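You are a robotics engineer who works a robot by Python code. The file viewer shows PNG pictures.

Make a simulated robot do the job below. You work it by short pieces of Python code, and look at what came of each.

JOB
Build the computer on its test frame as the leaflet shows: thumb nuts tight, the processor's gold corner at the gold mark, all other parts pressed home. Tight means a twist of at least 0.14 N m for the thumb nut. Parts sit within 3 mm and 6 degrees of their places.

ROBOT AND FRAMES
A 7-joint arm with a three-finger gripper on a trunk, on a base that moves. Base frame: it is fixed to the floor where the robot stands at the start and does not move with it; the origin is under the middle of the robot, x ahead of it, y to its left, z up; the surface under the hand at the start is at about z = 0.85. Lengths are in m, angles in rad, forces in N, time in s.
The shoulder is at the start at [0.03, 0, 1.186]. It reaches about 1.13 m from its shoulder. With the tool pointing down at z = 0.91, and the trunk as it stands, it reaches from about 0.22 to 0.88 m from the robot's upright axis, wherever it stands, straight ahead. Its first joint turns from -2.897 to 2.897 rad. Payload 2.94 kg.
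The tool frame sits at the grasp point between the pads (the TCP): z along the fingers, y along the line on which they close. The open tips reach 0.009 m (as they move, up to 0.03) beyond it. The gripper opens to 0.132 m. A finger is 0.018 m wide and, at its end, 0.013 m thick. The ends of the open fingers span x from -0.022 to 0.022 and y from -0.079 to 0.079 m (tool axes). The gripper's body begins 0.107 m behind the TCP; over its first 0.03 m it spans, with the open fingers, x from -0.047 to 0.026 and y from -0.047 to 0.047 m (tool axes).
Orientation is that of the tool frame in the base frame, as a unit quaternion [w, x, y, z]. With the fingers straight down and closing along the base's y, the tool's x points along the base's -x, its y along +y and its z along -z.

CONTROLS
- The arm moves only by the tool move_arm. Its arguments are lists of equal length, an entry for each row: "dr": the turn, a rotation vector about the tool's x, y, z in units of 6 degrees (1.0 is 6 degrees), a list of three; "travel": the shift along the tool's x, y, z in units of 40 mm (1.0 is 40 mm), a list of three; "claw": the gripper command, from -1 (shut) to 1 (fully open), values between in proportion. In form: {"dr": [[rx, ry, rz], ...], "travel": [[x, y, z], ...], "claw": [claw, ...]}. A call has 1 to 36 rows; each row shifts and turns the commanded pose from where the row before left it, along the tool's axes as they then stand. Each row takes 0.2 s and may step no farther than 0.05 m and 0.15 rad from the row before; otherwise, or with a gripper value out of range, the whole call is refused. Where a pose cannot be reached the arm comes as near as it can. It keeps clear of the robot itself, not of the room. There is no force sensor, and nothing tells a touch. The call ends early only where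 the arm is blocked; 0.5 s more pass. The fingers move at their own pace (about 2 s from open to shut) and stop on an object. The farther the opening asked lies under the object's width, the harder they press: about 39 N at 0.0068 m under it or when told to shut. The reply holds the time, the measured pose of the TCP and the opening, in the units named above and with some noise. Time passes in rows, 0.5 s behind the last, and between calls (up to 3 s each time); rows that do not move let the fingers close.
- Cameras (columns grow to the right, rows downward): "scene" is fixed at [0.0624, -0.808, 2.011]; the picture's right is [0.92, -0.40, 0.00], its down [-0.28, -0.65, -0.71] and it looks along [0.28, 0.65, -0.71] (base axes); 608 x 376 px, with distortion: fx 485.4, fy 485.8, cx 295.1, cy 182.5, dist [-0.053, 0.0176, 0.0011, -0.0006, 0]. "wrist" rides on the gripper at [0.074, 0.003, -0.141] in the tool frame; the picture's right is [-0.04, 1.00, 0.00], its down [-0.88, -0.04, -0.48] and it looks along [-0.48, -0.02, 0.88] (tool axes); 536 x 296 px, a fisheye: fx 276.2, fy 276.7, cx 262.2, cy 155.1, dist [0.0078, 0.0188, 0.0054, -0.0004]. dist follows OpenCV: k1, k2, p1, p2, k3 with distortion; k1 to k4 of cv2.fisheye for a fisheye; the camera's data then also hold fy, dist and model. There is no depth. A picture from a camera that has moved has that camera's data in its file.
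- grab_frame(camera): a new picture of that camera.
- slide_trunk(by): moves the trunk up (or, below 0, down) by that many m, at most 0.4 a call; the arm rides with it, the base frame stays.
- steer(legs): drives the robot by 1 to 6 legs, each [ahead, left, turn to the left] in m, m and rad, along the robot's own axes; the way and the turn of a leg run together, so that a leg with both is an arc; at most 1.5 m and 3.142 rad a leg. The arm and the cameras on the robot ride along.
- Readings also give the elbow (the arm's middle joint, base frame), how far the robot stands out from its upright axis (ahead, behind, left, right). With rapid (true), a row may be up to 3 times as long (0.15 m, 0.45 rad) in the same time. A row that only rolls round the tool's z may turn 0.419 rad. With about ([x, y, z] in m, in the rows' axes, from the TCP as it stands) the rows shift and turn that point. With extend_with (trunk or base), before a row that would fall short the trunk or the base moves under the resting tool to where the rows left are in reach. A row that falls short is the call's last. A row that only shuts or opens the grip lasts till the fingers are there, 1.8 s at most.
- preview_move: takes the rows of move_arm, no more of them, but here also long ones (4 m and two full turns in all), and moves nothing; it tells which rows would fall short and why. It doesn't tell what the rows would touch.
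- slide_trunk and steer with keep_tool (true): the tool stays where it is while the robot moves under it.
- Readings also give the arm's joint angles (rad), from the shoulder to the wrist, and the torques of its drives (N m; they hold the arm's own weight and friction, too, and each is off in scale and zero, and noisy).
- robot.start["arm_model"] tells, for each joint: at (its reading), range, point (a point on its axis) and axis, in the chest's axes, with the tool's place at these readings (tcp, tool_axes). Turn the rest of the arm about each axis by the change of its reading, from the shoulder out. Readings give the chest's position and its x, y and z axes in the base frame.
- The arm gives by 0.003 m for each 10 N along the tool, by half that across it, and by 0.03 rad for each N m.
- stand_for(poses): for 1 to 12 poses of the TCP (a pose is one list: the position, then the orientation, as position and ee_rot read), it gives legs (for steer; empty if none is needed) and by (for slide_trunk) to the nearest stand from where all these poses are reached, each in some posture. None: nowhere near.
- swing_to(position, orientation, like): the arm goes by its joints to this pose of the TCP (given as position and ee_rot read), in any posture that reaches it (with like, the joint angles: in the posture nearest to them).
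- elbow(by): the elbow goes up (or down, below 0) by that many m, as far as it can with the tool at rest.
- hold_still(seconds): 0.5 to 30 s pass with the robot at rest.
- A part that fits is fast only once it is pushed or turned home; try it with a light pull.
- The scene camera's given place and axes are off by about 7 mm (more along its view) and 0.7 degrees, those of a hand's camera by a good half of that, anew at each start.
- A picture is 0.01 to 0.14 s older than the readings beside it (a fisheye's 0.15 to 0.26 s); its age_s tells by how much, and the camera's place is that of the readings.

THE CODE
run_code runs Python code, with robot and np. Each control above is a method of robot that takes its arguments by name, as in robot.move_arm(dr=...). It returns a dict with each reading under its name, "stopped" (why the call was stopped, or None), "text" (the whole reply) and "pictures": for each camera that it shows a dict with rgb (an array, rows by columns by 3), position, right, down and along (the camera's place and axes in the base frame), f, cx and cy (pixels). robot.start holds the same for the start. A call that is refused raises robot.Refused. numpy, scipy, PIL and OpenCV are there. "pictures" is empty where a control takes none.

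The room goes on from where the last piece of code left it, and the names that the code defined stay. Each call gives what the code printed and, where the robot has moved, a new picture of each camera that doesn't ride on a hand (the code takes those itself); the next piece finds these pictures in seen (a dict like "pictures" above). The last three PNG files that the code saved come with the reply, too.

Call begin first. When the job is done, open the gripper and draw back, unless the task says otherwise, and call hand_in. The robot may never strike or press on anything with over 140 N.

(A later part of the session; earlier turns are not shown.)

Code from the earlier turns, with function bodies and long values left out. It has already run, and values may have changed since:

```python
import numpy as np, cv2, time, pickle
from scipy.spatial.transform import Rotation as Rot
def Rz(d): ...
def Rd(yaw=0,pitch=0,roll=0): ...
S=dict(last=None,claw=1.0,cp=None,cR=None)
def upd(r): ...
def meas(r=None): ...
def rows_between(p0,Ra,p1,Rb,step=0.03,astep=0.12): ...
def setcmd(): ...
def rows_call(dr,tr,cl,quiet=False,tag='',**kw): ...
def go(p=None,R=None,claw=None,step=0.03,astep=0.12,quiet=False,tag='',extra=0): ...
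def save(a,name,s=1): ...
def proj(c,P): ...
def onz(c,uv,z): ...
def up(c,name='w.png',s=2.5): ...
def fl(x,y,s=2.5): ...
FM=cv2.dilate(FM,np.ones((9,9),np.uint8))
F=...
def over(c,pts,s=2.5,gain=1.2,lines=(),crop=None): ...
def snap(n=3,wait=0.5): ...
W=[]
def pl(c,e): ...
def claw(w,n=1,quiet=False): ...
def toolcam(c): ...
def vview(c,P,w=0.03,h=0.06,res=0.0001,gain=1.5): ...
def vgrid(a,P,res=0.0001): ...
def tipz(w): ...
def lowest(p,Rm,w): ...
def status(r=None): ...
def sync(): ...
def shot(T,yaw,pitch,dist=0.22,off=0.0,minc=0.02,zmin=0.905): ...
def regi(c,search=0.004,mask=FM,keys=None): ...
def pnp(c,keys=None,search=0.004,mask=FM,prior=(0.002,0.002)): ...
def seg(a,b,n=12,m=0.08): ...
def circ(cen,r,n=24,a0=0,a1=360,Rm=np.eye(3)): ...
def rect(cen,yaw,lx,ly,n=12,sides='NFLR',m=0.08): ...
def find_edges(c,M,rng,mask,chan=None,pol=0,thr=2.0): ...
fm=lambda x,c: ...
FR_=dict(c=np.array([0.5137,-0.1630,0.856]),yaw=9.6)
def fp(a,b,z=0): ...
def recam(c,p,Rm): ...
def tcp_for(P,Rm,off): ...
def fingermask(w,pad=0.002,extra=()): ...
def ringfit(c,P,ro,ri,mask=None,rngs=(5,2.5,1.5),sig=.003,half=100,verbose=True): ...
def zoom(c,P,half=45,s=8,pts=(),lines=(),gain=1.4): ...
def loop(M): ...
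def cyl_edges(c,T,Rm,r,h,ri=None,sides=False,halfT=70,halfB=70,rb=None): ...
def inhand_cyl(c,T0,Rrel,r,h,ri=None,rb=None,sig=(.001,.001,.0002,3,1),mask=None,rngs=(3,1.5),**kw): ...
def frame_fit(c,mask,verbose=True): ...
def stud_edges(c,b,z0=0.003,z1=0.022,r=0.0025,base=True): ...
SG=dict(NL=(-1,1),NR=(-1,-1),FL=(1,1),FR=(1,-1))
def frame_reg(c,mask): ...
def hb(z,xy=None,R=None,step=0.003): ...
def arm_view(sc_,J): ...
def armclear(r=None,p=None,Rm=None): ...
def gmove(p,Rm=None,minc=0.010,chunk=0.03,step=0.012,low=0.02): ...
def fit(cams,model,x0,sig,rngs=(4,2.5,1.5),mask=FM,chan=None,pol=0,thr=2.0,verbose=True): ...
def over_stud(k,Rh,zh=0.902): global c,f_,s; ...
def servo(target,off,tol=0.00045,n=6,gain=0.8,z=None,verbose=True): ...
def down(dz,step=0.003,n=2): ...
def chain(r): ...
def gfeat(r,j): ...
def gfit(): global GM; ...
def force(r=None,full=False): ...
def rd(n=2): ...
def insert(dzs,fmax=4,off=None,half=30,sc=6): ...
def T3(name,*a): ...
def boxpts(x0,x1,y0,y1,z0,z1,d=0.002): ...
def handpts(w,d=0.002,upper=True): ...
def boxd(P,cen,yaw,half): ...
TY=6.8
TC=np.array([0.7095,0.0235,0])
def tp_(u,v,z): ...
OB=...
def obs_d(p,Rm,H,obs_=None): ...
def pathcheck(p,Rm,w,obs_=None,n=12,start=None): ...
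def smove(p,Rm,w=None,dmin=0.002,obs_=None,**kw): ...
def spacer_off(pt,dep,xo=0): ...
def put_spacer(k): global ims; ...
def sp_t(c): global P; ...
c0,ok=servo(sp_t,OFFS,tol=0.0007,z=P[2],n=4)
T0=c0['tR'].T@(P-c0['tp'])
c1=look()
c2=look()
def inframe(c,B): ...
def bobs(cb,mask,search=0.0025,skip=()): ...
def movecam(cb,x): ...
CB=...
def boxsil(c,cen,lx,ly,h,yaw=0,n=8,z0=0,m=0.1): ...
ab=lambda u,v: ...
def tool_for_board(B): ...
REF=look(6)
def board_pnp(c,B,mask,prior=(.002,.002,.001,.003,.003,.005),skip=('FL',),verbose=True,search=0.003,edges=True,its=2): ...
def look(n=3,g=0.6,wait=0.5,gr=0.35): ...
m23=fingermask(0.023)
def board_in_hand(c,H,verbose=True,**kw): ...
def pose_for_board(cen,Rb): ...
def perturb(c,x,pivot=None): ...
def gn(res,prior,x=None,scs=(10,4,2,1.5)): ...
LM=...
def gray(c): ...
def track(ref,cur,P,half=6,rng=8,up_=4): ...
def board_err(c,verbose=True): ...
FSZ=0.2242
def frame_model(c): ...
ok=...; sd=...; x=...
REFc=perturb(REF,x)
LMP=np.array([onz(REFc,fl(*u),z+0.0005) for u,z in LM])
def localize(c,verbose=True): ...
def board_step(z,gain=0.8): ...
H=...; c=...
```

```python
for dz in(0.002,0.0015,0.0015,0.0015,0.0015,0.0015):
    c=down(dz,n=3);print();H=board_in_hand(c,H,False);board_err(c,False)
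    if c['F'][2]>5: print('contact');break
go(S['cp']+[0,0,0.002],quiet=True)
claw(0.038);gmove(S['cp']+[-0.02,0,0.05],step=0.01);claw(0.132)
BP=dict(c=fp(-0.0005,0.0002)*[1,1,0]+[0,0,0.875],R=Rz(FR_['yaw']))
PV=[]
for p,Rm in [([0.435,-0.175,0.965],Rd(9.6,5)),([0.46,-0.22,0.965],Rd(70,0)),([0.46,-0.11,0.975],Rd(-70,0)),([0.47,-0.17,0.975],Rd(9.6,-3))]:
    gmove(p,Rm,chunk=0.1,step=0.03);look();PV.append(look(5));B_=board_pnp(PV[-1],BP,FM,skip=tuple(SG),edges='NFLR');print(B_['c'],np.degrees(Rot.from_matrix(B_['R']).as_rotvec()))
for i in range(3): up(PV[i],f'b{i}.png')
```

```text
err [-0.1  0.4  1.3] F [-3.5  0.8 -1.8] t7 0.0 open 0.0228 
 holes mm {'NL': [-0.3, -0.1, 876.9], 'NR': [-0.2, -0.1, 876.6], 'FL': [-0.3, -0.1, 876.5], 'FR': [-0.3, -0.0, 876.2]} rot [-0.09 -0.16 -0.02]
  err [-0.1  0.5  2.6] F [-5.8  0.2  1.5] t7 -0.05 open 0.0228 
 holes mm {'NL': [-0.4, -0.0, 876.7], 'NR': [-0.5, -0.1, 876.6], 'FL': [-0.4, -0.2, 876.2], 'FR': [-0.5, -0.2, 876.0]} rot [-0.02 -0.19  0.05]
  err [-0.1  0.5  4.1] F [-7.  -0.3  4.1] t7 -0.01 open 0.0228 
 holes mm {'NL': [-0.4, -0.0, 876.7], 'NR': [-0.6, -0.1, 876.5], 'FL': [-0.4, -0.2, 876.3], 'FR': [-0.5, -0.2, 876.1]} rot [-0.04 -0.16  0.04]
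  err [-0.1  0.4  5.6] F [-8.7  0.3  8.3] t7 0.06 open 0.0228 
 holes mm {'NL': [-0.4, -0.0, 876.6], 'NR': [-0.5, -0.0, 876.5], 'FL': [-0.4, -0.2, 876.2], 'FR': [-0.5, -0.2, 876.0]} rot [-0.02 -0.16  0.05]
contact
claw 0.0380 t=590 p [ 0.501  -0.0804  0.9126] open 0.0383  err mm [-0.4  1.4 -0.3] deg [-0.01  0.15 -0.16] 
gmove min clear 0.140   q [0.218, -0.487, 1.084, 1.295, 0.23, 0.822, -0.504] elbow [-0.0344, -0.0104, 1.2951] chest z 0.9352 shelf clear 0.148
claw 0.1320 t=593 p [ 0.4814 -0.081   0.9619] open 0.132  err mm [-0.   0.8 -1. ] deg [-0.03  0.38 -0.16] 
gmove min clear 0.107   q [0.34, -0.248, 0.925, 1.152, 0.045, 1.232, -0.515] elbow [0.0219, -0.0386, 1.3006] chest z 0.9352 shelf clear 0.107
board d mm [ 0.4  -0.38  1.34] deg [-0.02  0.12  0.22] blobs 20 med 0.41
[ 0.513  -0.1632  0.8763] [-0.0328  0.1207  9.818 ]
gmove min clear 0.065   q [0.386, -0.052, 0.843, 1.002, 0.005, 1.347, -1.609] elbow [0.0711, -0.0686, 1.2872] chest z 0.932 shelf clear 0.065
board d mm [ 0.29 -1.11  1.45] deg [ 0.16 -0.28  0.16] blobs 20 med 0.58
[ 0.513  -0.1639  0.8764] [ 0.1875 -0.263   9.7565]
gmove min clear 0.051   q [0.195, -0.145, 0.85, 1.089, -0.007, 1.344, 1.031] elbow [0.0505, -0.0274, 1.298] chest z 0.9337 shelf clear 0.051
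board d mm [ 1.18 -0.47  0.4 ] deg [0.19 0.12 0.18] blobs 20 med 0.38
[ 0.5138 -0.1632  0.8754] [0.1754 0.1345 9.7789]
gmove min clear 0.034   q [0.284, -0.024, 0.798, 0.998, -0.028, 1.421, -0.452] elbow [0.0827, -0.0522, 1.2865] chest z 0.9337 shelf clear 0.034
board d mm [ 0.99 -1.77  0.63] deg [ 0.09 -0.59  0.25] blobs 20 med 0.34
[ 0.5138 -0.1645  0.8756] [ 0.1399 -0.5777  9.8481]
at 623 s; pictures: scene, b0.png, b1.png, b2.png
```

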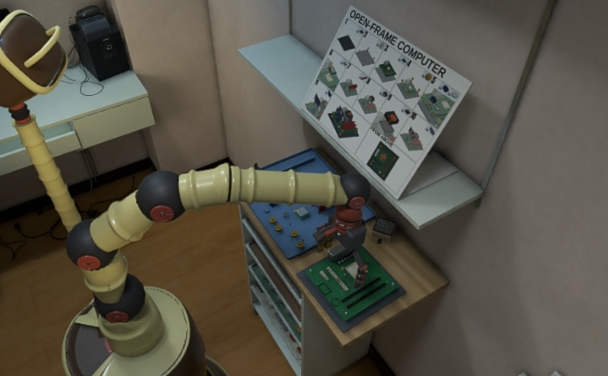

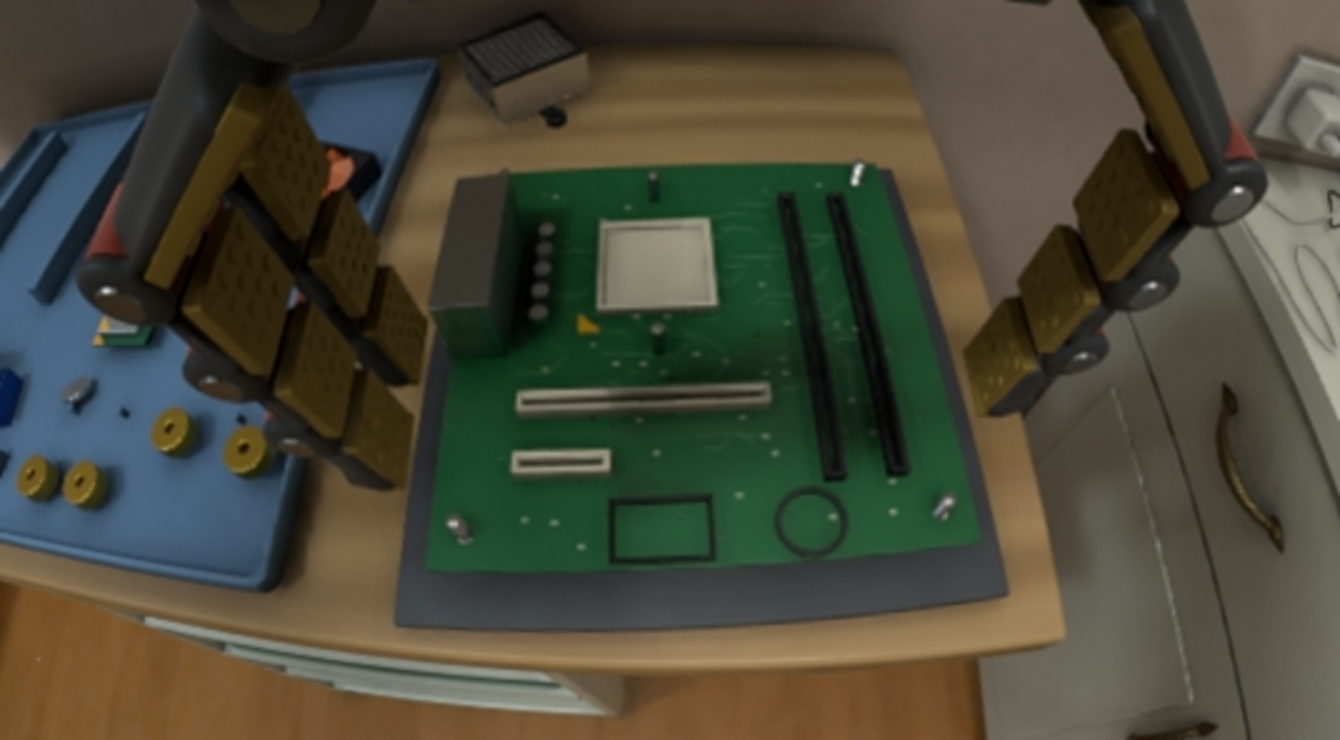

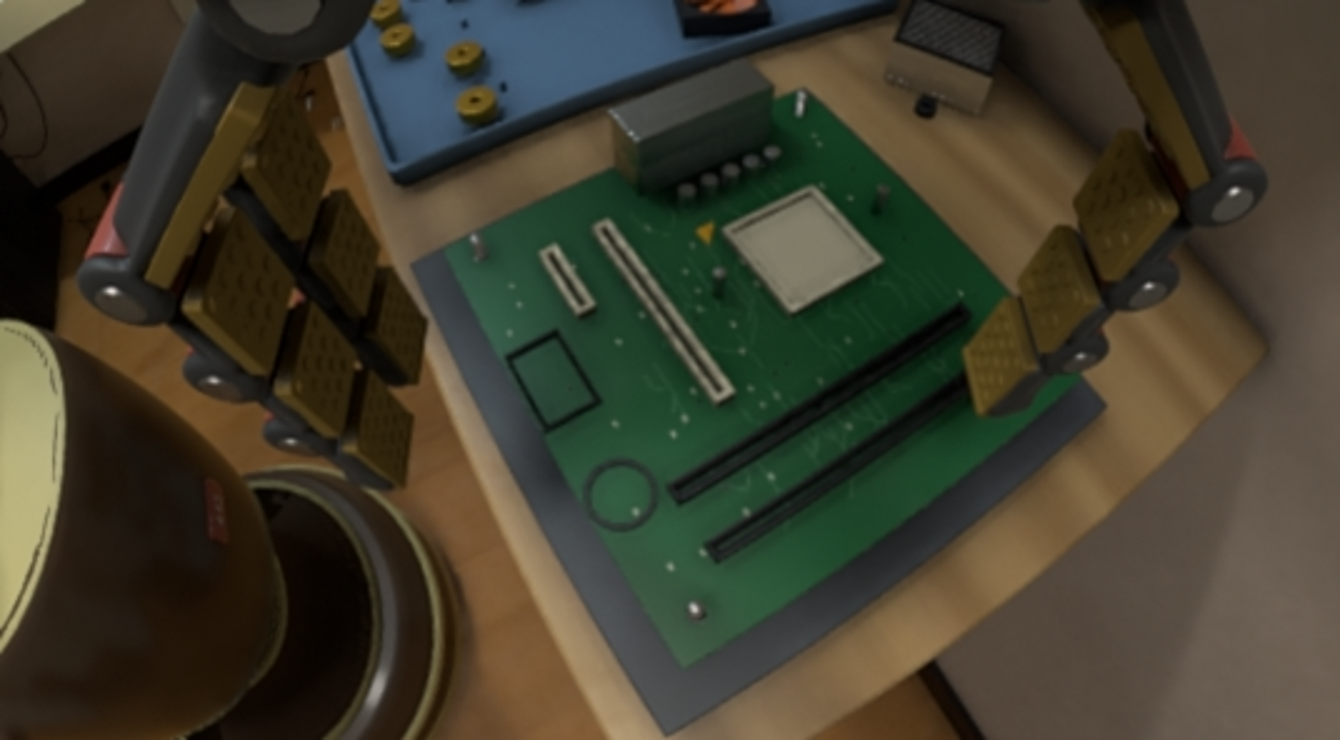

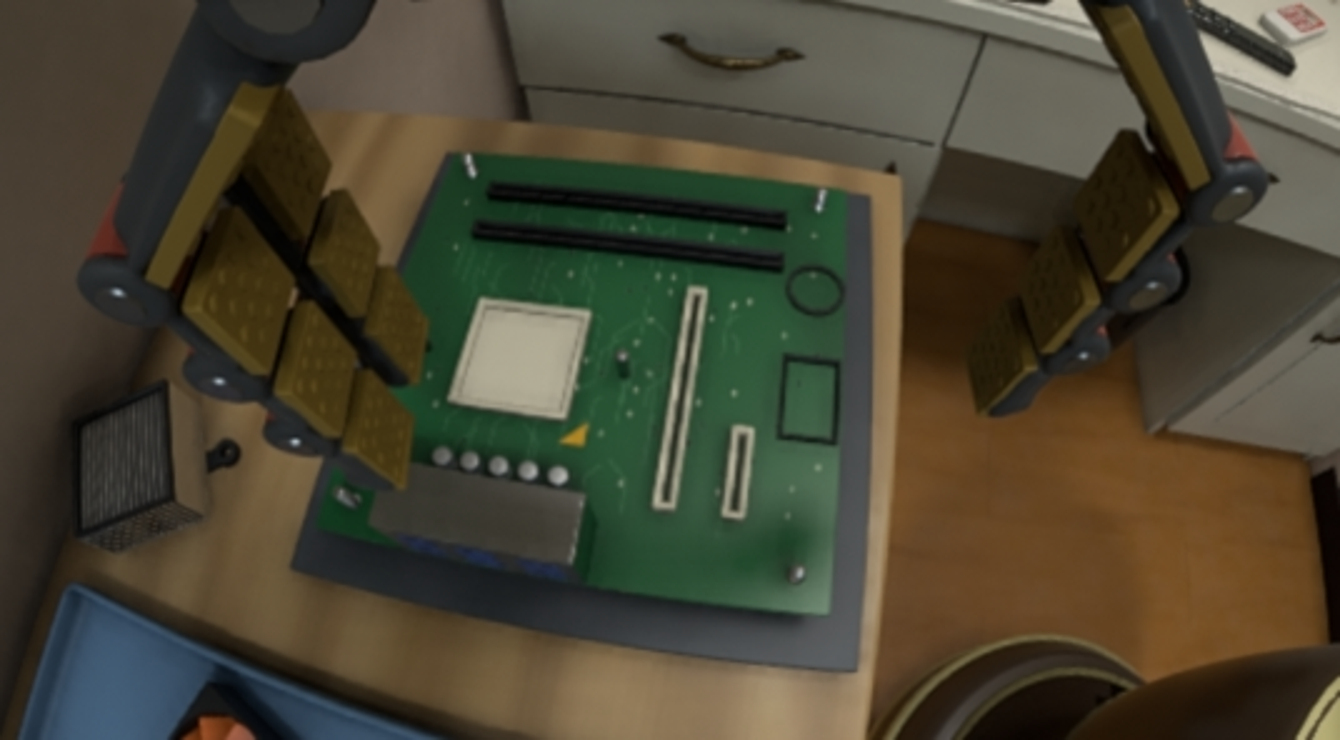

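```python
BP=dict(c=np.array([0.5134,-0.1636,0.876]),R=Rz(9.8));BY=9.8
def bp(a,b,z=0,B=None): B=B or BP;return B['c']+B['R']@np.array([a,b,z])
PB_=[inframe(c,board_pnp(c,BP,FM,skip=tuple(SG),edges='NFLR',verbose=False)) for c in PV]
ALLB=PB_+CB
for k,x0 in dict(sock=[.030,.0138,.047,.047,.004],pcie=[-.033,.020,.0075,.091,.005],pci1=[-.057,.0485,.0075,.0335,.005]).items():
    print(k,end=' ');fit(ALLB,lambda x,c:rect([x[0],x[1],x[4]],0,x[2],x[3],10),x0,[.002]*5,rngs=(1.5,1.2),chan=[1,0,0])
for k,(a,b) in SG.items():
    print(k,end=' ');fit(PB_,lambda x,c:stud_edges(c,np.array([x[0],x[1],0]),0.002,0.009,base=False),[a*.082,b*.082],[.001,.001],rngs=(2,1.5))
pegs=[onz(W[20],fl(*u),0.859) for u in((741,438),(786,543),(826,652))];print(pegs)
OB['floor']=(tp_(-.18,.19,0.844),TY,[.5,.5,.01]);OB['rimF']=(tp_(0,.19,0.858),TY,[.0017,.19,.007]);OB['rimR']=(tp_(-.165,0,0.858),TY,[.165,.0017,.007])
pn=onz(W[19],fl(500,527),0.865);print('near rim',pn,Rz(-TY)@(pn-TC))
OB['rimN']=(tp_((Rz(-TY)@(pn-TC))[0],.19,0.858),TY,[.0017,.19,.007])
for i,p_ in enumerate(pegs): OB['peg%d'%i]=([p_[0],p_[1],0.857],0,[.002,.002,.0035])
OB['coin']=([0.437,0.142,0.861],0,[.009,.011,.008]);OB['cpu']=([0.487,0.127,0.861],TY,[.021,.021,.007]);OB['ped']=([0.394,0.187,0.857],TY,[.007,.007,.004]);OB['hs']=([0.425,0.207,0.861],22,[.016,.01,.007])
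for k in('n1','n2','n3','n4'): OB[k]=([*F[k][0][:2],0.861],0,[.0105,.0105,.0065])
OBB={'board':(bp(0,0,-0.005),BY,[.095,.095,.005])}
for k,v in dict(io=(.0222,.0833,.0676,.0231,.0335),sock=(.030,.0138,.047,.047,.0046),pcie=(-.033,.02,.0075,.091,.006),pci1=(-.057,.0485,.0075,.0335,.006),ram1=(0,-.045,.136,.0075,.005),ram2=(0,-.068,.136,.0075,.005),caps=(.026,.060,.05,.006,.007),pinN=(-.011,.014,.004,.004,.016),pinF=(.0705,.014,.004,.004,.016)).items():
    OBB['b_'+k]=(bp(v[0],v[1],v[4]/2),BY,[v[2]/2,v[3]/2,v[4]/2])
def ranges(ok,ys):
    out=[];st=None
    for y,o_ in zip(ys,ok):
        if o_ and st is None: st=y
        if not o_ and st is not None: out.append((int(st),int(y-5)));st=None
    if st is not None: out.append((int(st),int(ys[-1])))
    return out
ys=np.arange(-180,181,5);H27=handpts(0.027,0.003)
for k in('n1','n2','n3','n4'):
    ob={q:v for q,v in OB.items() if q!=k}
    for pt in(0,18):
        print(k,pt,ranges([obs_d(tcp_for(F[k][0],Rd(y,pt),spacer_off(pt,0.006)),Rd(y,pt),H27,ob)[0]>(0.0012 if pt==0 else 0.0001) for y in ys],ys))
for k in('NL','NR'):
    P=bp(SG[k][0]*.082,SG[k][1]*.082,0.013)
    print(k,ranges([obs_d(tcp_for(P,Rd(y,0),spacer_off(0,0.006)),Rd(y,0),H27,OBB)[0]>0.0008 for y in ys],ys))
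```

```text
sock fit [0.0298, 0.0139, 0.0476, 0.0474, 0.0045] n 360 med 0.08
pcie fit [-0.0329, 0.02, 0.0058, 0.0913, 0.0058] n 351 med 0.16
pci1 fit [-0.0568, 0.0485, 0.0058, 0.0344, 0.0058] n 357 med 0.12
NL fit [-0.0807, 0.0828] n 49 med 0.38
NR fit [-0.0817, -0.0829] n 44 med 0.30
FL fit [0.0823, 0.0818] n 51 med 0.27
FR fit [0.0838, -0.0834] n 48 med 0.40
[array([0.4439, 0.1064, 0.859 ]), array([0.4493, 0.0684, 0.859 ]), array([0.4526, 0.0316, 0.859 ])]
near rim [0.3677 0.1403 0.865 ] [-0.3256  0.1564  0.865 ]
n1 0 []
n1 18 [(-180, -175), (-100, -80), (0, 5), (95, 110), (180, 180)]
n2 0 [(-135, -125)]
n2 18 [(-180, -175), (-140, -75), (0, 5), (95, 145), (180, 180)]
n3 0 [(-180, -125), (-55, -55), (-5, 75), (180, 180)]
n3 18 [(-175, -95), (-55, 125)]
n4 0 [(75, 85)]
n4 18 [(75, 80)]
NL [(-180, 180)]
NR [(-180, 180)]
at 623 s; pictures: none, as the robot has not moved
```

```python
def nut_t(c):
    global P
    P=ringfit(c,P,0.0104,0.0028,fingermask(c['r']['opening'],0.001),verbose=False,rngs=(4,2,1.5),half=150);return P
def pick_nut(k,Rg,OFF,wo=0.028):
    global P,T0,HN,c0,c1,c2
    P=F[k][0].copy();ob={q:v for q,v in OB.items() if q!=k}
    gmove(tcp_for(P+[0,0,0.06],Rg,OFF),Rg,chunk=0.4,step=0.03);claw(wo,quiet=True)
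    smove(tcp_for(P+[0,0,0.014],Rg,OFF),Rg,obs_=ob,chunk=0.1);look()
    servo(nut_t,OFF,tol=0.0007,z=P[2]+0.012,n=3)
    go(S['cp']+[0,0,-0.008],step=0.004,quiet=True)
    c0,ok=servo(nut_t,OFF,tol=0.0006,z=P[2],n=4);T0=c0['tR'].T@(P-c0['tp']);print(T0,c0['F'])
    assert abs(c0['F'][2])<3 and np.abs(T0-OFF).max()<0.0015
    claw(0.0165);c1=look();go(S['cp']+[0,0,0.012],step=0.004,quiet=True);c2=look();print(c2['F'],c2['r']['opening'])
    ims=[]
    for c in(c0,c1,c2):
        HN=nut_in_hand(c,T0,Rg);ims.append(zoom(toolcam(c),T0,30,8,pts=nut_model(HN,Rg.T,toolcam(c))[:,:3],gain=2))
    save(np.hstack(ims),'a.png');del OB[k]
def nut_model(T,Rr,c):
    return np.vstack([circ(T,0.0028,16,Rm=Rr),circ(T,0.0104,10,-50+azim(c,T,Rr),50+azim(c,T,Rr),Rr)])
def azim(c,T,Rr):
    d=Rr.T@(T-c['position']);return np.degrees(np.arctan2(d[1],d[0]))
def nut_in_hand(c,T,Rg):
    Rr=Rg.T@Rz(0);x=fit([toolcam(c)],lambda x,c:nut_model(x,Rr,c),T,[.001,.001,.0001],rngs=(3,1.5),mask=None,verbose=False);print('nut in hand',x);return x
gmove([0.43,-0.05,0.975],Rd(60,0),chunk=0.3,step=0.03)
Rg=Rd(80,0);OFFN=spacer_off(0,0.0062)
pick_nut('n4',Rg,OFFN)
```

```text
gmove min clear 0.078   q [0.096, -0.255, 0.869, 1.225, 0.003, 1.293, -1.143] elbow [0.0165, -0.0109, 1.3163] chest z 0.9389 shelf clear 0.078
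gmove min clear 0.063   q [-0.023, -0.239, 0.885, 1.241, 0.003, 1.244, -1.372] elbow [0.0262, 0.0015, 1.3112] chest z 0.9389 shelf clear 0.063
fingers 10.4 mm from rimR; gmove min clear 0.067   q [-0.026, -0.227, 0.925, 1.274, -0.002, 1.168, -1.367] elbow [0.0382, 0.0062, 1.2983] chest z 0.9359 shelf clear 0.067
  servo d [-0.3  -0.57 -1.82]
  servo d [-0.14 -0.01 -0.44]
  servo d [-0.05  0.61 -4.06]
  servo d [-0.09 -0.7  -1.27]
  servo d [-0.21  0.2  -0.69]
[-0.0002  0.0002  0.0235] [-0.3405  0.1848 -0.0156]
claw 0.0165 t=638 p [0.4363 0.0136 0.8911] open 0.0205  err mm [0.5 0.9 0.4] deg [ 0.06 -0.   -0.02] 
[-0.1359 -0.1083  0.1482] 0.0205
nut in hand [-0.0004  0.0002  0.0235]
nut in hand [-0.0004  0.001   0.0235]
nut in hand [-0.0003  0.001   0.0235]
at 641 s; pictures: scene, a.png
```

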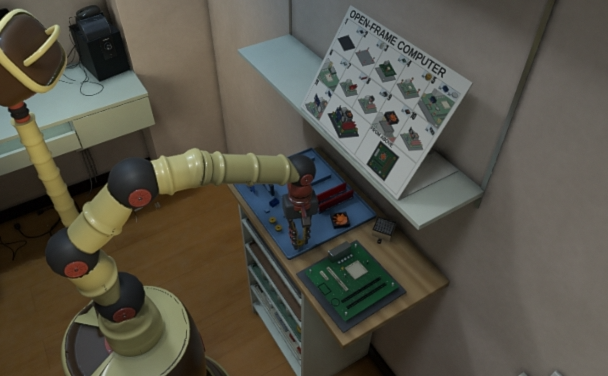

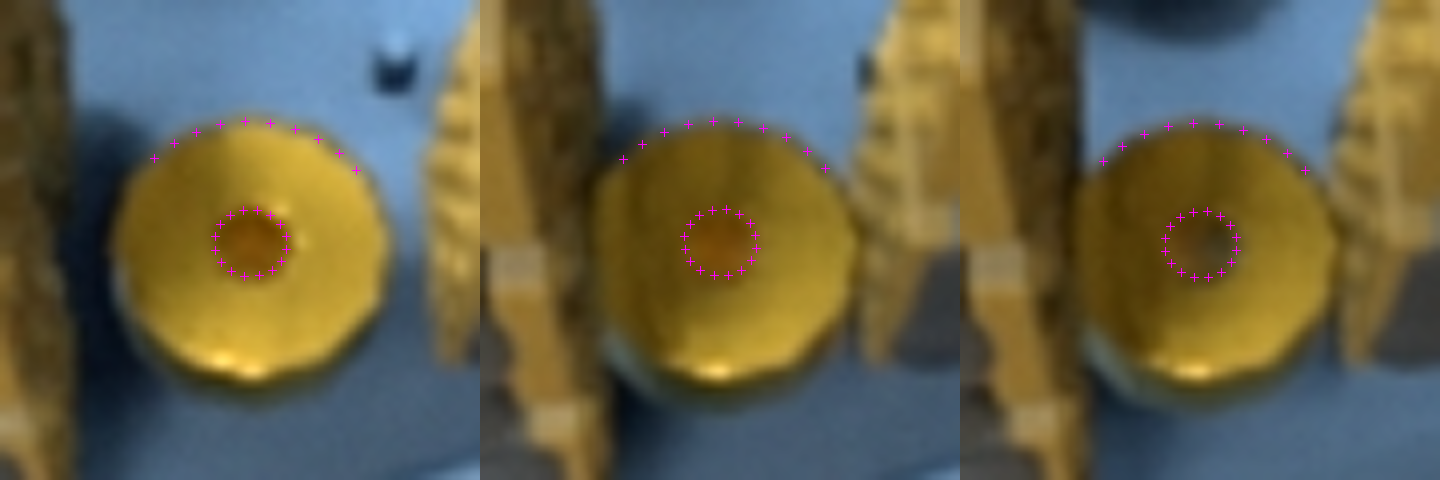

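```python
def visible(c,M,boxes):
    ok=np.ones(len(M),bool)
    for cen,yaw,half in boxes:
        o_=(c['position']-np.array(cen))@Rz(yaw);d=(M[:,:3]-c['position'])@Rz(yaw);half=np.array(half)
        t1=(-half-o_)/(d+1e-12);t2=(half-o_)/(d+1e-12);tn=np.minimum(t1,t2).max(1);tf=np.maximum(t1,t2).min(1)
        ok&=~((tn<tf)&(tn<1)&(tf>0))
    return ok
OCC=[(bp(0,0,-0.001),BY,[.099,.099,.003]),(bp(.0222,.0833,.017),BY,[.037,.015,.019])]
def frame_fit(c,mask,verbose=True):
    M0=rect(FR_['c'],FR_['yaw'],FSZ,FSZ,50,m=0.03);v=visible(c,M0,OCC)
    x=fit([c],lambda x,c:rect([x[0],x[1],FR_['c'][2]],x[2],FSZ,FSZ,50,m=0.03)[v],[*FR_['c'][:2],FR_['yaw']],[.0015,.0015,.15],mask=mask,verbose=verbose,rngs=(3,1.5))
    return lambda a,b,z=0:np.array([x[0],x[1],FR_['c'][2]])+Rz(x[2])@np.array([a,b,z])
m21=fingermask(0.021)
NB=HN+Rg.T@[0,0,-0.013]
Rp=Rd(60,0);k='NL';a,b=SG[k]
gmove(S['cp']+[0,0,0.055],chunk=0.2,step=0.02)
gmove(tcp_for(fp(a*.082,b*.082,0.068),Rp,NB),Rp,chunk=0.3,step=0.02);look();c=look()
f_=frame_fit(c,m21);s=f_(a*.082,b*.082);B_=board_pnp(c,BP,m21,skip=tuple(SG),edges='NFLR');print(s,bp(a*.082,b*.082,0,B_))
save(over(c,[]),'b.png');save(zoom(c,s+[0,0,0.03],40,10,pts=[s+[0,0,0.019],s+[0,0,0.030]],gain=1.8),'c.png')
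```

```text
gmove min clear 0.062   q [-0.023, -0.225, 0.85, 1.243, -0.002, 1.272, -1.37] elbow [0.0249, 0.0036, 1.3085] chest z 0.9358 shelf clear 0.062
gmove min clear 0.092   q [0.192, -0.241, 0.838, 1.272, 0.007, 1.267, -1.244] elbow [0.0161, -0.0195, 1.3119] chest z 0.9354 shelf clear 0.092
fit [0.5139, -0.1637, 9.6018] n 29 med 0.05
board d mm [ 0.28 -0.05 -0.41] deg [-0.01  0.11  0.01] blobs 18 med 0.40
[ 0.4194 -0.0965  0.857 ] [ 0.4189 -0.0968  0.8757]
at 645 s; pictures: scene, b.png, c.png
```

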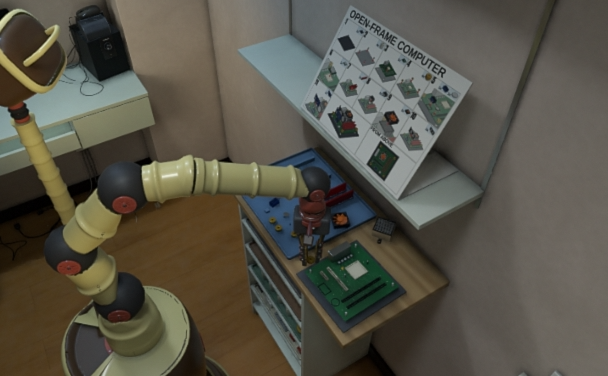

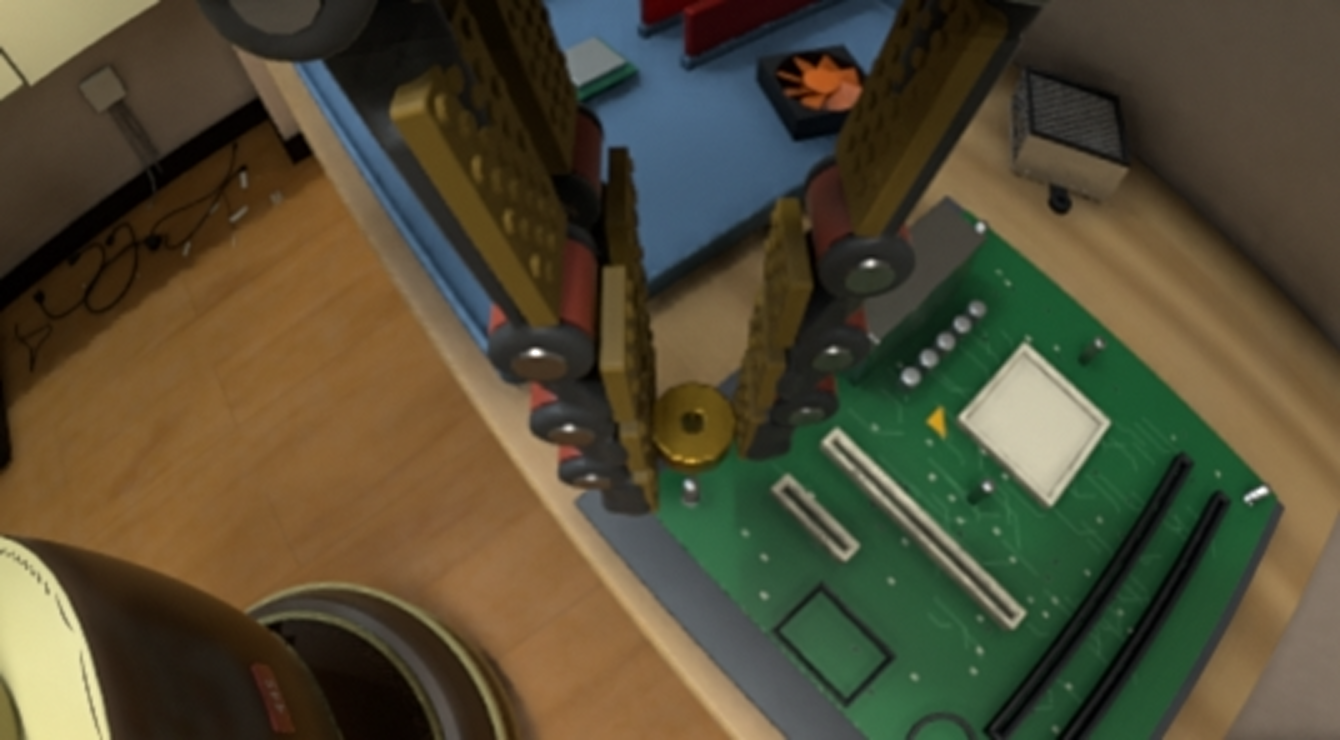

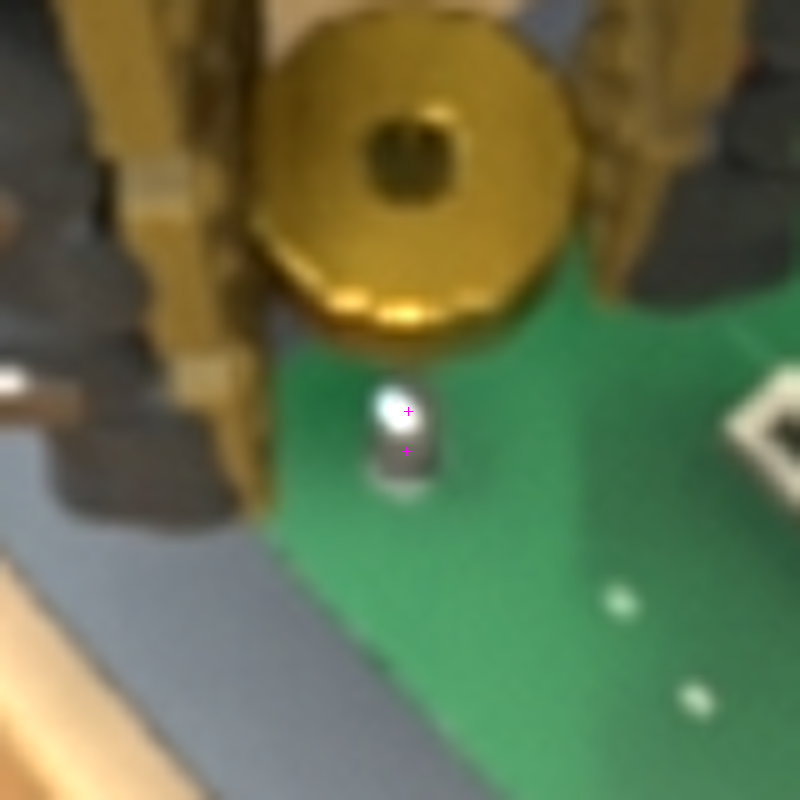

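```python
def stud_t(c):
    a,b=SG[k];s1=frame_fit(c,m21,False)(a*.082,b*.082);B_=board_pnp(c,BP,m21,skip=tuple(SG),edges='NFLR',verbose=False);s2=bp(a*.082,b*.082,0,B_)
    print('   frame-board',((s1-s2)[:2]*1e3).round(1),'dz',round((B_['c'][2]-BP['c'][2])*1e3,1),end='');return (s1+s2)/2
gmove(tcp_for([*s[:2],0.894],Rp,NB),Rp,step=0.008)
c,ok=servo(stud_t,NB,z=0.8905,tol=0.0004)
ims=[]
insert((0.002,)*5,fmax=3,off=NB);save(np.hstack(ims),'a.png')
```

```text
gmove min clear 0.091   q [0.194, -0.237, 0.869, 1.3, 0.007, 1.206, -1.246] elbow [0.0209, -0.0229, 1.3097] chest z 0.9353 shelf clear 0.091
   frame-board [0.5 0.6] dz 0.2  servo d [-0.34 -0.16 -4.06]
   frame-board [0.6 0.5] dz -0.0  servo d [ 0.27  0.28 -0.6 ]
  err [ 0.1 -0.4  0.2] F [-0.4  0.  -0.2] t7 0.0 open 0.0205 z 0.8893
  err [ 0.1  0.2 -0.7] F [0.3 0.8 1.2] t7 -0.02 open 0.0205 z 0.8864
  err [ 0.5  0.1 -0.5] F [ 2.2  0.8 -0.9] t7 -0.06 open 0.0205 z 0.8846
  err [-0.   0.6  0.2] F [1.5 0.9 0.3] t7 -0.07 open 0.0205 z 0.8833
  err [-0.1  0.6 -0.1] F [ 1.9  1.  -0.1] t7 0.04 open 0.0205 z 0.881
at 653 s; pictures: scene, a.png
```

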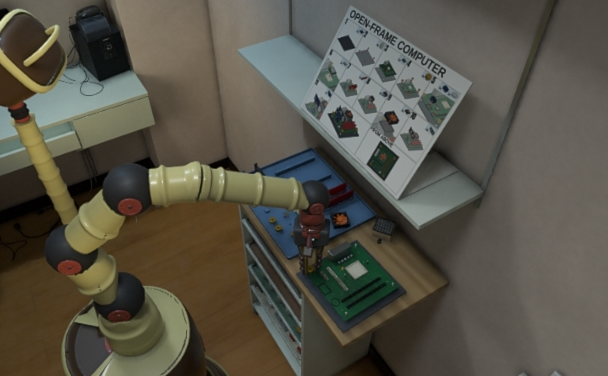

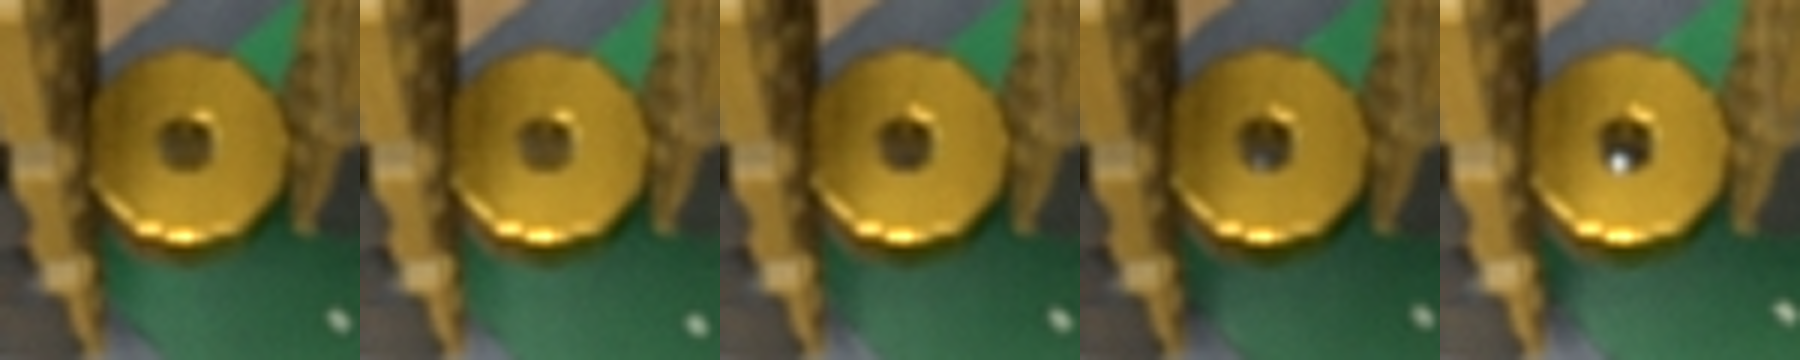

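```python
ims=[]
insert((0.0012,)*6,fmax=3,off=NB,sc=4);save(np.hstack(ims),'a.png')
```

```text
err [-0.2  0.6  0. ] F [ 2.4  1.1 -0.8] t7 0.0 open 0.0205 z 0.8799
  err [0.9 0.7 0.8] F [3.  1.9 0.7] t7 0.05 open 0.0205 z 0.8795
  err [0.9 0.7 2. ] F [1.  0.8 3.4] t7 0.04 open 0.0205 z 0.8795
contact
at 656 s; pictures: scene, a.png
```

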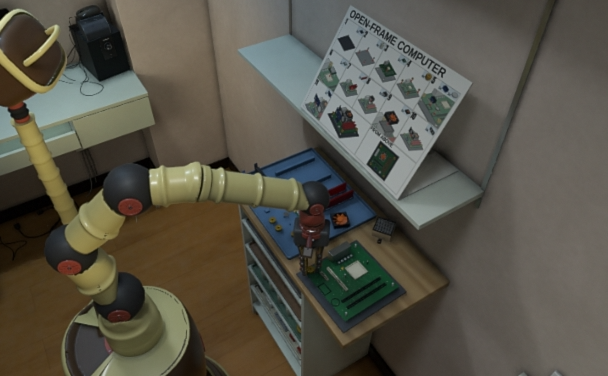

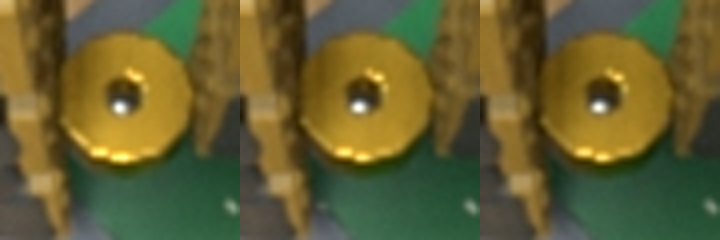

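```python
def tq(n=4):
    rs=[upd(robot.hold_still(seconds=0.5)) for i in range(n)]
    tau=np.mean([r['joint torques'] for r in rs],0);r=dict(rs[-1]);r['joint torques']=tau
    return tau[6],force(r),r
def turn(deg,piv,dz=0,astep=7):
    "turn about the vertical through the tool point piv"
    n=int(np.ceil(abs(deg)/astep));c0_=S['cp']+S['cR']@piv;dr=[];tr=[];p,Rm=S['cp'].copy(),S['cR'].copy()
    for i in range(1,n+1):
        Ri=Rz(deg*i/n)@S['cR'];pi=c0_+[0,0,dz*i/n]-Ri@piv
        a,b=rows_between(p,Rm,pi,Ri,1,1);dr+=a;tr+=b;p,Rm=pi,Ri
    r=rows_call(dr,tr,[S['claw']]*len(dr));S['cp'],S['cR']=p,Rm
    if r['stopped'] or 'out of reach' in r['text']: print(r['text']);setcmd();raise RuntimeError('turn stopped')
def yaw_now(): 
    x=-S['cR'][:,0];y=S['cR'][:,1];return np.degrees(np.arctan2(-y[0],y[1]))
def nutlog(n=3):
    t7,Fv,r=tq(n);p,Rm=meas(r);z=(p+Rm@NB)[2];print('yaw %.0f q7 %.2f t7 %.3f'%(yaw_now(),r['joint angles'][6],t7),'F',Fv.round(1),'z %.4f'%z,'open',r['opening']);return t7,Fv,z
go(S['cp']+[0.0003,0.0003,0],quiet=True)
t7,Fv,z=nutlog()
for i in range(11):
    turn(-20,NB,dz=float(np.clip((Fv[2]-3)*0.0002,-0.0005,0.0005)));t7,Fv,z=nutlog()
    if t7>0.12: break
c=snap();save(zoom(toolcam(c),NB,40,8,gain=2),'a.png')
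```

```text
yaw 60 q7 -1.24 t7 -0.023 F [0.9 0.9 3.4] z 0.8799 open 0.0205
yaw 40 q7 -0.89 t7 0.023 F [0.1 0.9 4. ] z 0.8798 open 0.0205
yaw 20 q7 -0.54 t7 -0.017 F [0.6 0.8 3.7] z 0.8798 open 0.0205
yaw -0 q7 -0.20 t7 -0.013 F [ 4.  -0.2  2.4] z 0.8788 open 0.0205
yaw -20 q7 0.16 t7 -0.007 F [ 2.4 -1.8  2.6] z 0.8787 open 0.0205
yaw -40 q7 0.52 t7 -0.017 F [ 2.  -1.7  3.3] z 0.8782 open 0.0205
yaw -60 q7 0.87 t7 0.030 F [-1.9 -2.7  5.4] z 0.8780 open 0.0205
yaw -80 q7 1.21 t7 0.013 F [-1.2 -2.8  2.1] z 0.8778 open 0.0205
yaw -100 q7 1.56 t7 -0.013 F [-1.2 -2.8  1.8] z 0.8777 open 0.0205
yaw -120 q7 1.91 t7 0.020 F [-0.8 -3.3  1.9] z 0.8777 open 0.0205
yaw -140 q7 2.27 t7 -0.003 F [-1.8 -2.7  5.2] z 0.8777 open 0.0205
yaw -160 q7 2.62 t7 -0.013 F [-4.5 -0.1  3.2] z 0.8777 open 0.0205
at 685 s; pictures: scene, a.png
```

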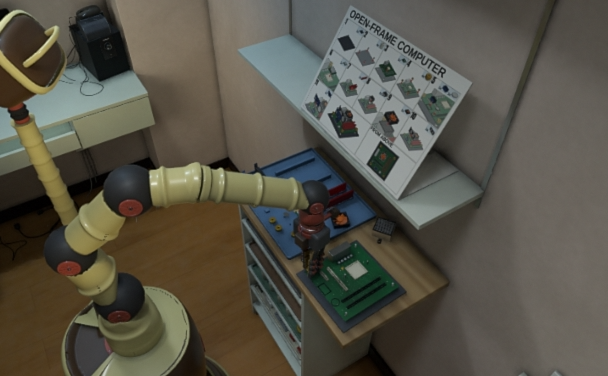

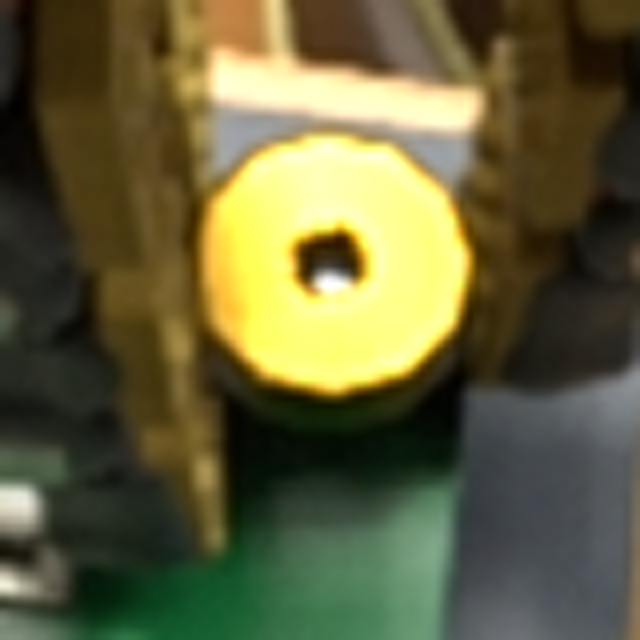

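```python
def regrip(yaw_to,ztop,OFF,wo=0.028,wg=0.0165,lift=0.002):
    global P,c0,NB,HN
    P=S['cp']+S['cR']@HN;P[2]=ztop
    go(S['cp']+[0,0,0.001],quiet=True);claw(wo,quiet=True);look(1)
    go(S['cp']+[0,0,lift],quiet=True)
    turn(yaw_to-yaw_now() if yaw_to>yaw_now() else yaw_to-yaw_now()+360,np.array([OFF[0],0,OFF[2]]),astep=8);look(1)
    c0,ok=servo(nut_t,OFF,tol=0.0005,z=ztop,n=5,verbose=False);T0=c0['tR'].T@(P-c0['tp']);print('regrip',T0,c0['F'].round(1),ok)
    assert abs(c0['F'][2])<3 and np.abs(T0-OFF).max()<0.0015
    claw(wg,quiet=True);c1=snap();HN=nut_in_hand(c1,T0,c1['tR']);NB=HN+c1['tR'].T@[0,0,-0.013]
OFFN=spacer_off(0,0.006)+[0,0.0007,0]
regrip(140,0.8907,OFFN)
t7,Fv,z=nutlog()
for i in range(20):
    turn(-15,NB,dz=float(np.clip((Fv[2]-2)*0.0002,-0.0005,0.0005)));t7,Fv,z=nutlog(2)
    if t7>0.08: break
c=snap();save(zoom(toolcam(c),NB,40,8,gain=1.5),'a.png')
```

```text
regrip [0.0001 0.0008 0.0231] [ 0.1 -0.1 -0. ] True
nut in hand [-0.0004  0.0003  0.0231]
yaw 140 q7 -2.63 t7 0.010 F [ 2.7  0.5 -5.4] z 0.8767 open 0.0203
yaw 125 q7 -2.37 t7 -0.050 F [ 2.6  0.6 -2.4] z 0.8767 open 0.0203
yaw 110 q7 -2.11 t7 0.000 F [ 3.6  2.  -2.3] z 0.8793 open 0.0203
yaw 95 q7 -1.85 t7 -0.005 F [ 4.2 -0.6  0.3] z 0.8793 open 0.0203
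yaw 80 q7 -1.59 t7 -0.045 F [ 5.8 -0.8  0.5] z 0.8793 open 0.0203
yaw 65 q7 -1.33 t7 0.025 F [ 9.  -1.7 -0.5] z 0.8774 open 0.0203
yaw 50 q7 -1.07 t7 -0.070 F [ 6.6 -1.6  2.1] z 0.8774 open 0.0203
yaw 35 q7 -0.81 t7 -0.060 F [ 6.6 -1.4  1.7] z 0.8773 open 0.0203
yaw 20 q7 -0.54 t7 0.035 F [ 5.  -2.6  2.1] z 0.8772 open 0.0203
yaw 5 q7 -0.27 t7 -0.015 F [ 6.3 -2.8  2.1] z 0.8773 open 0.0203
yaw -10 q7 -0.01 t7 -0.040 F [ 6.1 -2.7  1.5] z 0.8771 open 0.0203
yaw -25 q7 0.26 t7 0.050 F [ 5.2 -2.8  1.8] z 0.8771 open 0.0203
yaw -40 q7 0.52 t7 -0.055 F [ 5.8 -3.1  2.5] z 0.8770 open 0.0203
yaw -55 q7 0.79 t7 0.015 F [ 5.8 -3.4  2.2] z 0.8774 open 0.0203
yaw -70 q7 1.04 t7 -0.025 F [ 1.5 -2.5  2.8] z 0.8773 open 0.0203
yaw -85 q7 1.31 t7 0.035 F [ 2.7 -2.3  0.7] z 0.8773 open 0.0203
yaw -100 q7 1.57 t7 0.020 F [ 2.  -2.3  2.9] z 0.8775 open 0.0203
yaw -115 q7 1.83 t7 0.025 F [ 4.1 -3.2  1.2] z 0.8774 open 0.0203
yaw -130 q7 2.10 t7 0.065 F [ 4.4 -3.   1.4] z 0.8773 open 0.0203
yaw -145 q7 2.36 t7 0.070 F [ 4.1 -2.9  1.3] z 0.8772 open 0.0203
yaw -160 q7 2.62 t7 0.020 F [ 4.2 -2.7  0.9] z 0.8771 open 0.0203
at 741 s; pictures: scene, a.png
```

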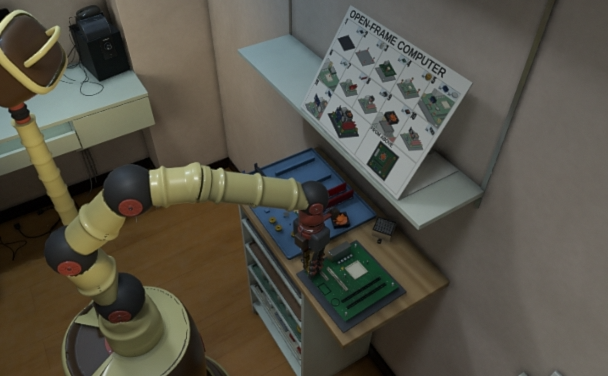

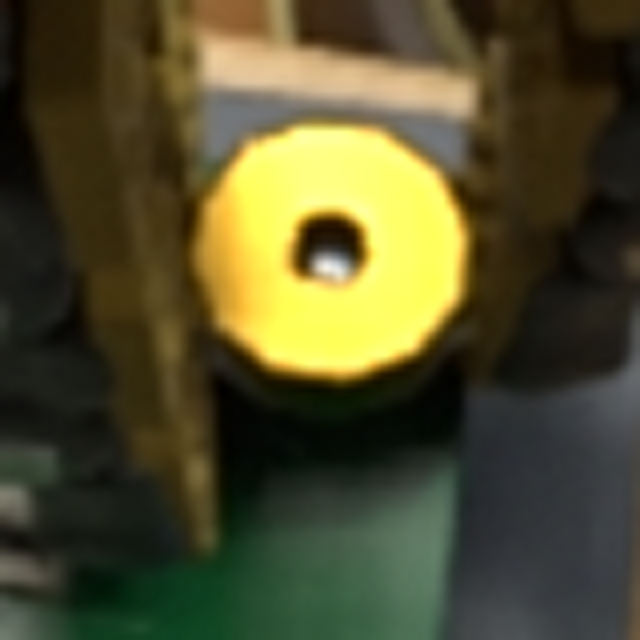

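```python
def nut_gap(c=None):
    c=c or snap(3);B_=board_pnp(c,BP,m21,skip=tuple(SG),edges='NFLR',verbose=False,prior=(.002,.002,.002,.002,.002,.004))
    return (B_['R'].T@(c['tp']+c['tR']@NB-B_['c']))
def comply(Fv,fz=1.0): return np.clip((Fv-[0,0,fz])*[0.00008,0.00008,0.0002],-0.0006,0.0006)
def stroke(yaw_end,step=15,tstop=0.09,gap=()):
    t7,Fv,z=nutlog(2)
    while yaw_now()-yaw_end>1:
        go(S['cp']+comply(Fv),quiet=True)
        turn(-min(step,yaw_now()-yaw_end),NB);t7,Fv,z=nutlog(2)
        if any(abs(yaw_now()-g)<step/2 for g in gap): print('     gap',(nut_gap()*1e3).round(2))
        if t7>tstop:
            t7,Fv,z=nutlog(8)
            if t7>tstop: return t7
    return None
regrip(140,0.8902,OFFN)
print(stroke(-160,20,gap=(80,60,40,20,0,-20,-40,-60,-80)))
```

```text
regrip [0.0003 0.001  0.0229] [-0.5  0.2 -0.2] True
nut in hand [0.0001 0.0006 0.0229]
yaw 140 q7 -2.63 t7 -0.030 F [-0.2 -1.5 -1.5] z 0.8761 open 0.0204
yaw 120 q7 -2.29 t7 0.005 F [1.4 0.7 1.2] z 0.8765 open 0.0204
yaw 100 q7 -1.94 t7 -0.025 F [ 2.   0.5 -2.6] z 0.8765 open 0.0204
yaw 80 q7 -1.59 t7 -0.050 F [1.7 0.2 1.3] z 0.8775 open 0.0204
     gap [-80.88  83.12   0.8 ]
yaw 60 q7 -1.25 t7 -0.010 F [2.4 0.3 1.7] z 0.8775 open 0.0204
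     gap [-80.75  83.01   0.74]
yaw 40 q7 -0.90 t7 -0.075 F [2.2 0.  1.8] z 0.8770 open 0.0204
     gap [-80.91  82.84   0.83]
yaw 20 q7 -0.55 t7 -0.035 F [ 4.7 -0.8  0.8] z 0.8770 open 0.0204
     gap [-80.59  82.83   0.51]
yaw 0 q7 -0.20 t7 -0.050 F [ 2.3  0.4 -1.6] z 0.8766 open 0.0204
     gap [-81.44  83.25   1.13]
yaw -20 q7 0.15 t7 -0.005 F [1.5 0.3 1.7] z 0.8766 open 0.0204
     gap [-80.96  82.25   0.46]
yaw -40 q7 0.50 t7 0.060 F [-0.1 -1.9 -1.7] z 0.8758 open 0.0204
     gap [-80.97  82.4    0.46]
yaw -60 q7 0.86 t7 0.065 F [-1.4 -1.7  1.8] z 0.8757 open 0.0204
     gap [-80.97  82.26   0.02]
yaw -80 q7 1.21 t7 0.030 F [-0.1 -2.4  2.7] z 0.8762 open 0.0204
     gap [-81.2   82.19   0.14]
yaw -100 q7 1.56 t7 -0.015 F [-3.  -0.9  0.3] z 0.8762 open 0.0204
yaw -120 q7 1.91 t7 -0.010 F [-3.8 -0.9  1.8] z 0.8766 open 0.0204
yaw -140 q7 2.26 t7 -0.045 F [-3.3  0.8 -0.9] z 0.8766 open 0.0204
yaw -160 q7 2.61 t7 -0.075 F [ 0.6 -1.7 -1.5] z 0.8761 open 0.0204
None
at 799 s; pictures: scene
```

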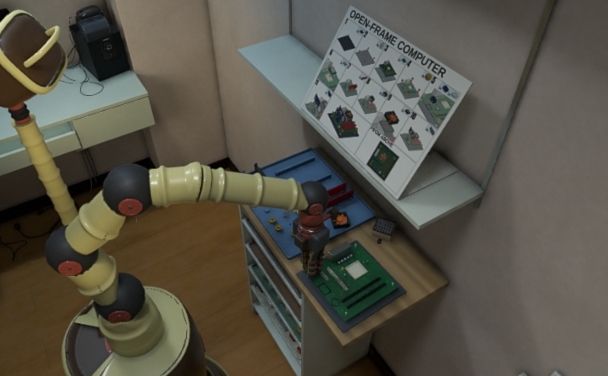

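```python
regrip(140,0.8895,OFFN)
t=stroke(-160,15,gap=(80,50,-40,-70));print(t)
c=snap();save(zoom(toolcam(c),NB,40,8,gain=1.2),'a.png')
```

```text
regrip [-0.      0.0009  0.0236] [ 0.3 -0.  -0.3] True
nut in hand [-0.0001  0.0007  0.0236]
yaw 140 q7 -2.63 t7 -0.050 F [-2.4  1.5 -0.6] z 0.8766 open 0.0208
yaw 125 q7 -2.37 t7 -0.030 F [2.6 0.4 1.5] z 0.8765 open 0.0204
yaw 110 q7 -2.11 t7 -0.045 F [-0.1 -1.6 -1.3] z 0.8765 open 0.0204
yaw 95 q7 -1.85 t7 -0.055 F [2.1 0.3 1.4] z 0.8769 open 0.0204
yaw 80 q7 -1.59 t7 -0.005 F [2.  0.3 1.5] z 0.8768 open 0.0204
     gap [-80.87  82.92   0.14]
yaw 65 q7 -1.33 t7 -0.015 F [ 2.4  0.4 -2. ] z 0.8770 open 0.0204
yaw 50 q7 -1.07 t7 -0.020 F [1.5 0.2 1.7] z 0.8770 open 0.0204
     gap [-80.86  82.67   0.28]
yaw 35 q7 -0.81 t7 -0.045 F [-0.5 -1.5  2.1] z 0.8769 open 0.0204
yaw 20 q7 -0.55 t7 -0.035 F [1.9 0.3 1.8] z 0.8762 open 0.0204
yaw 5 q7 -0.29 t7 -0.025 F [2.2 0.4 1.3] z 0.8761 open 0.0204
yaw -10 q7 -0.02 t7 -0.035 F [-0.6 -1.7 -1.4] z 0.8761 open 0.0204
yaw -25 q7 0.24 t7 -0.010 F [-2.  -1.6  1.4] z 0.8746 open 0.0204
yaw -40 q7 0.51 t7 -0.040 F [-0.2 -1.3  2. ] z 0.8745 open 0.0204
     gap [-81.2   82.47  -0.51]
yaw -55 q7 0.78 t7 0.020 F [-0.4 -1.6  2.4] z 0.8745 open 0.0204
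yaw -70 q7 1.04 t7 0.000 F [ 5.9 -0.8 -3.1] z 0.8761 open 0.0204
     gap [-81.2   82.57  -0.44]
yaw -85 q7 1.30 t7 -0.050 F [ 2.1  0.7 -1.7] z 0.8761 open 0.0204
yaw -100 q7 1.56 t7 -0.040 F [1.8 0.3 1.4] z 0.8760 open 0.0204
yaw -115 q7 1.83 t7 -0.025 F [2.2 0.5 1.6] z 0.8755 open 0.0204
yaw -130 q7 2.09 t7 -0.050 F [-3.3 -0.2 -1. ] z 0.8755 open 0.0204
yaw -145 q7 2.35 t7 -0.030 F [2.6 0.5 1.8] z 0.8754 open 0.0204
yaw -160 q7 2.62 t7 0.005 F [2.3 0.1 1.4] z 0.8753 open 0.0204
None
at 864 s; pictures: scene, a.png
```

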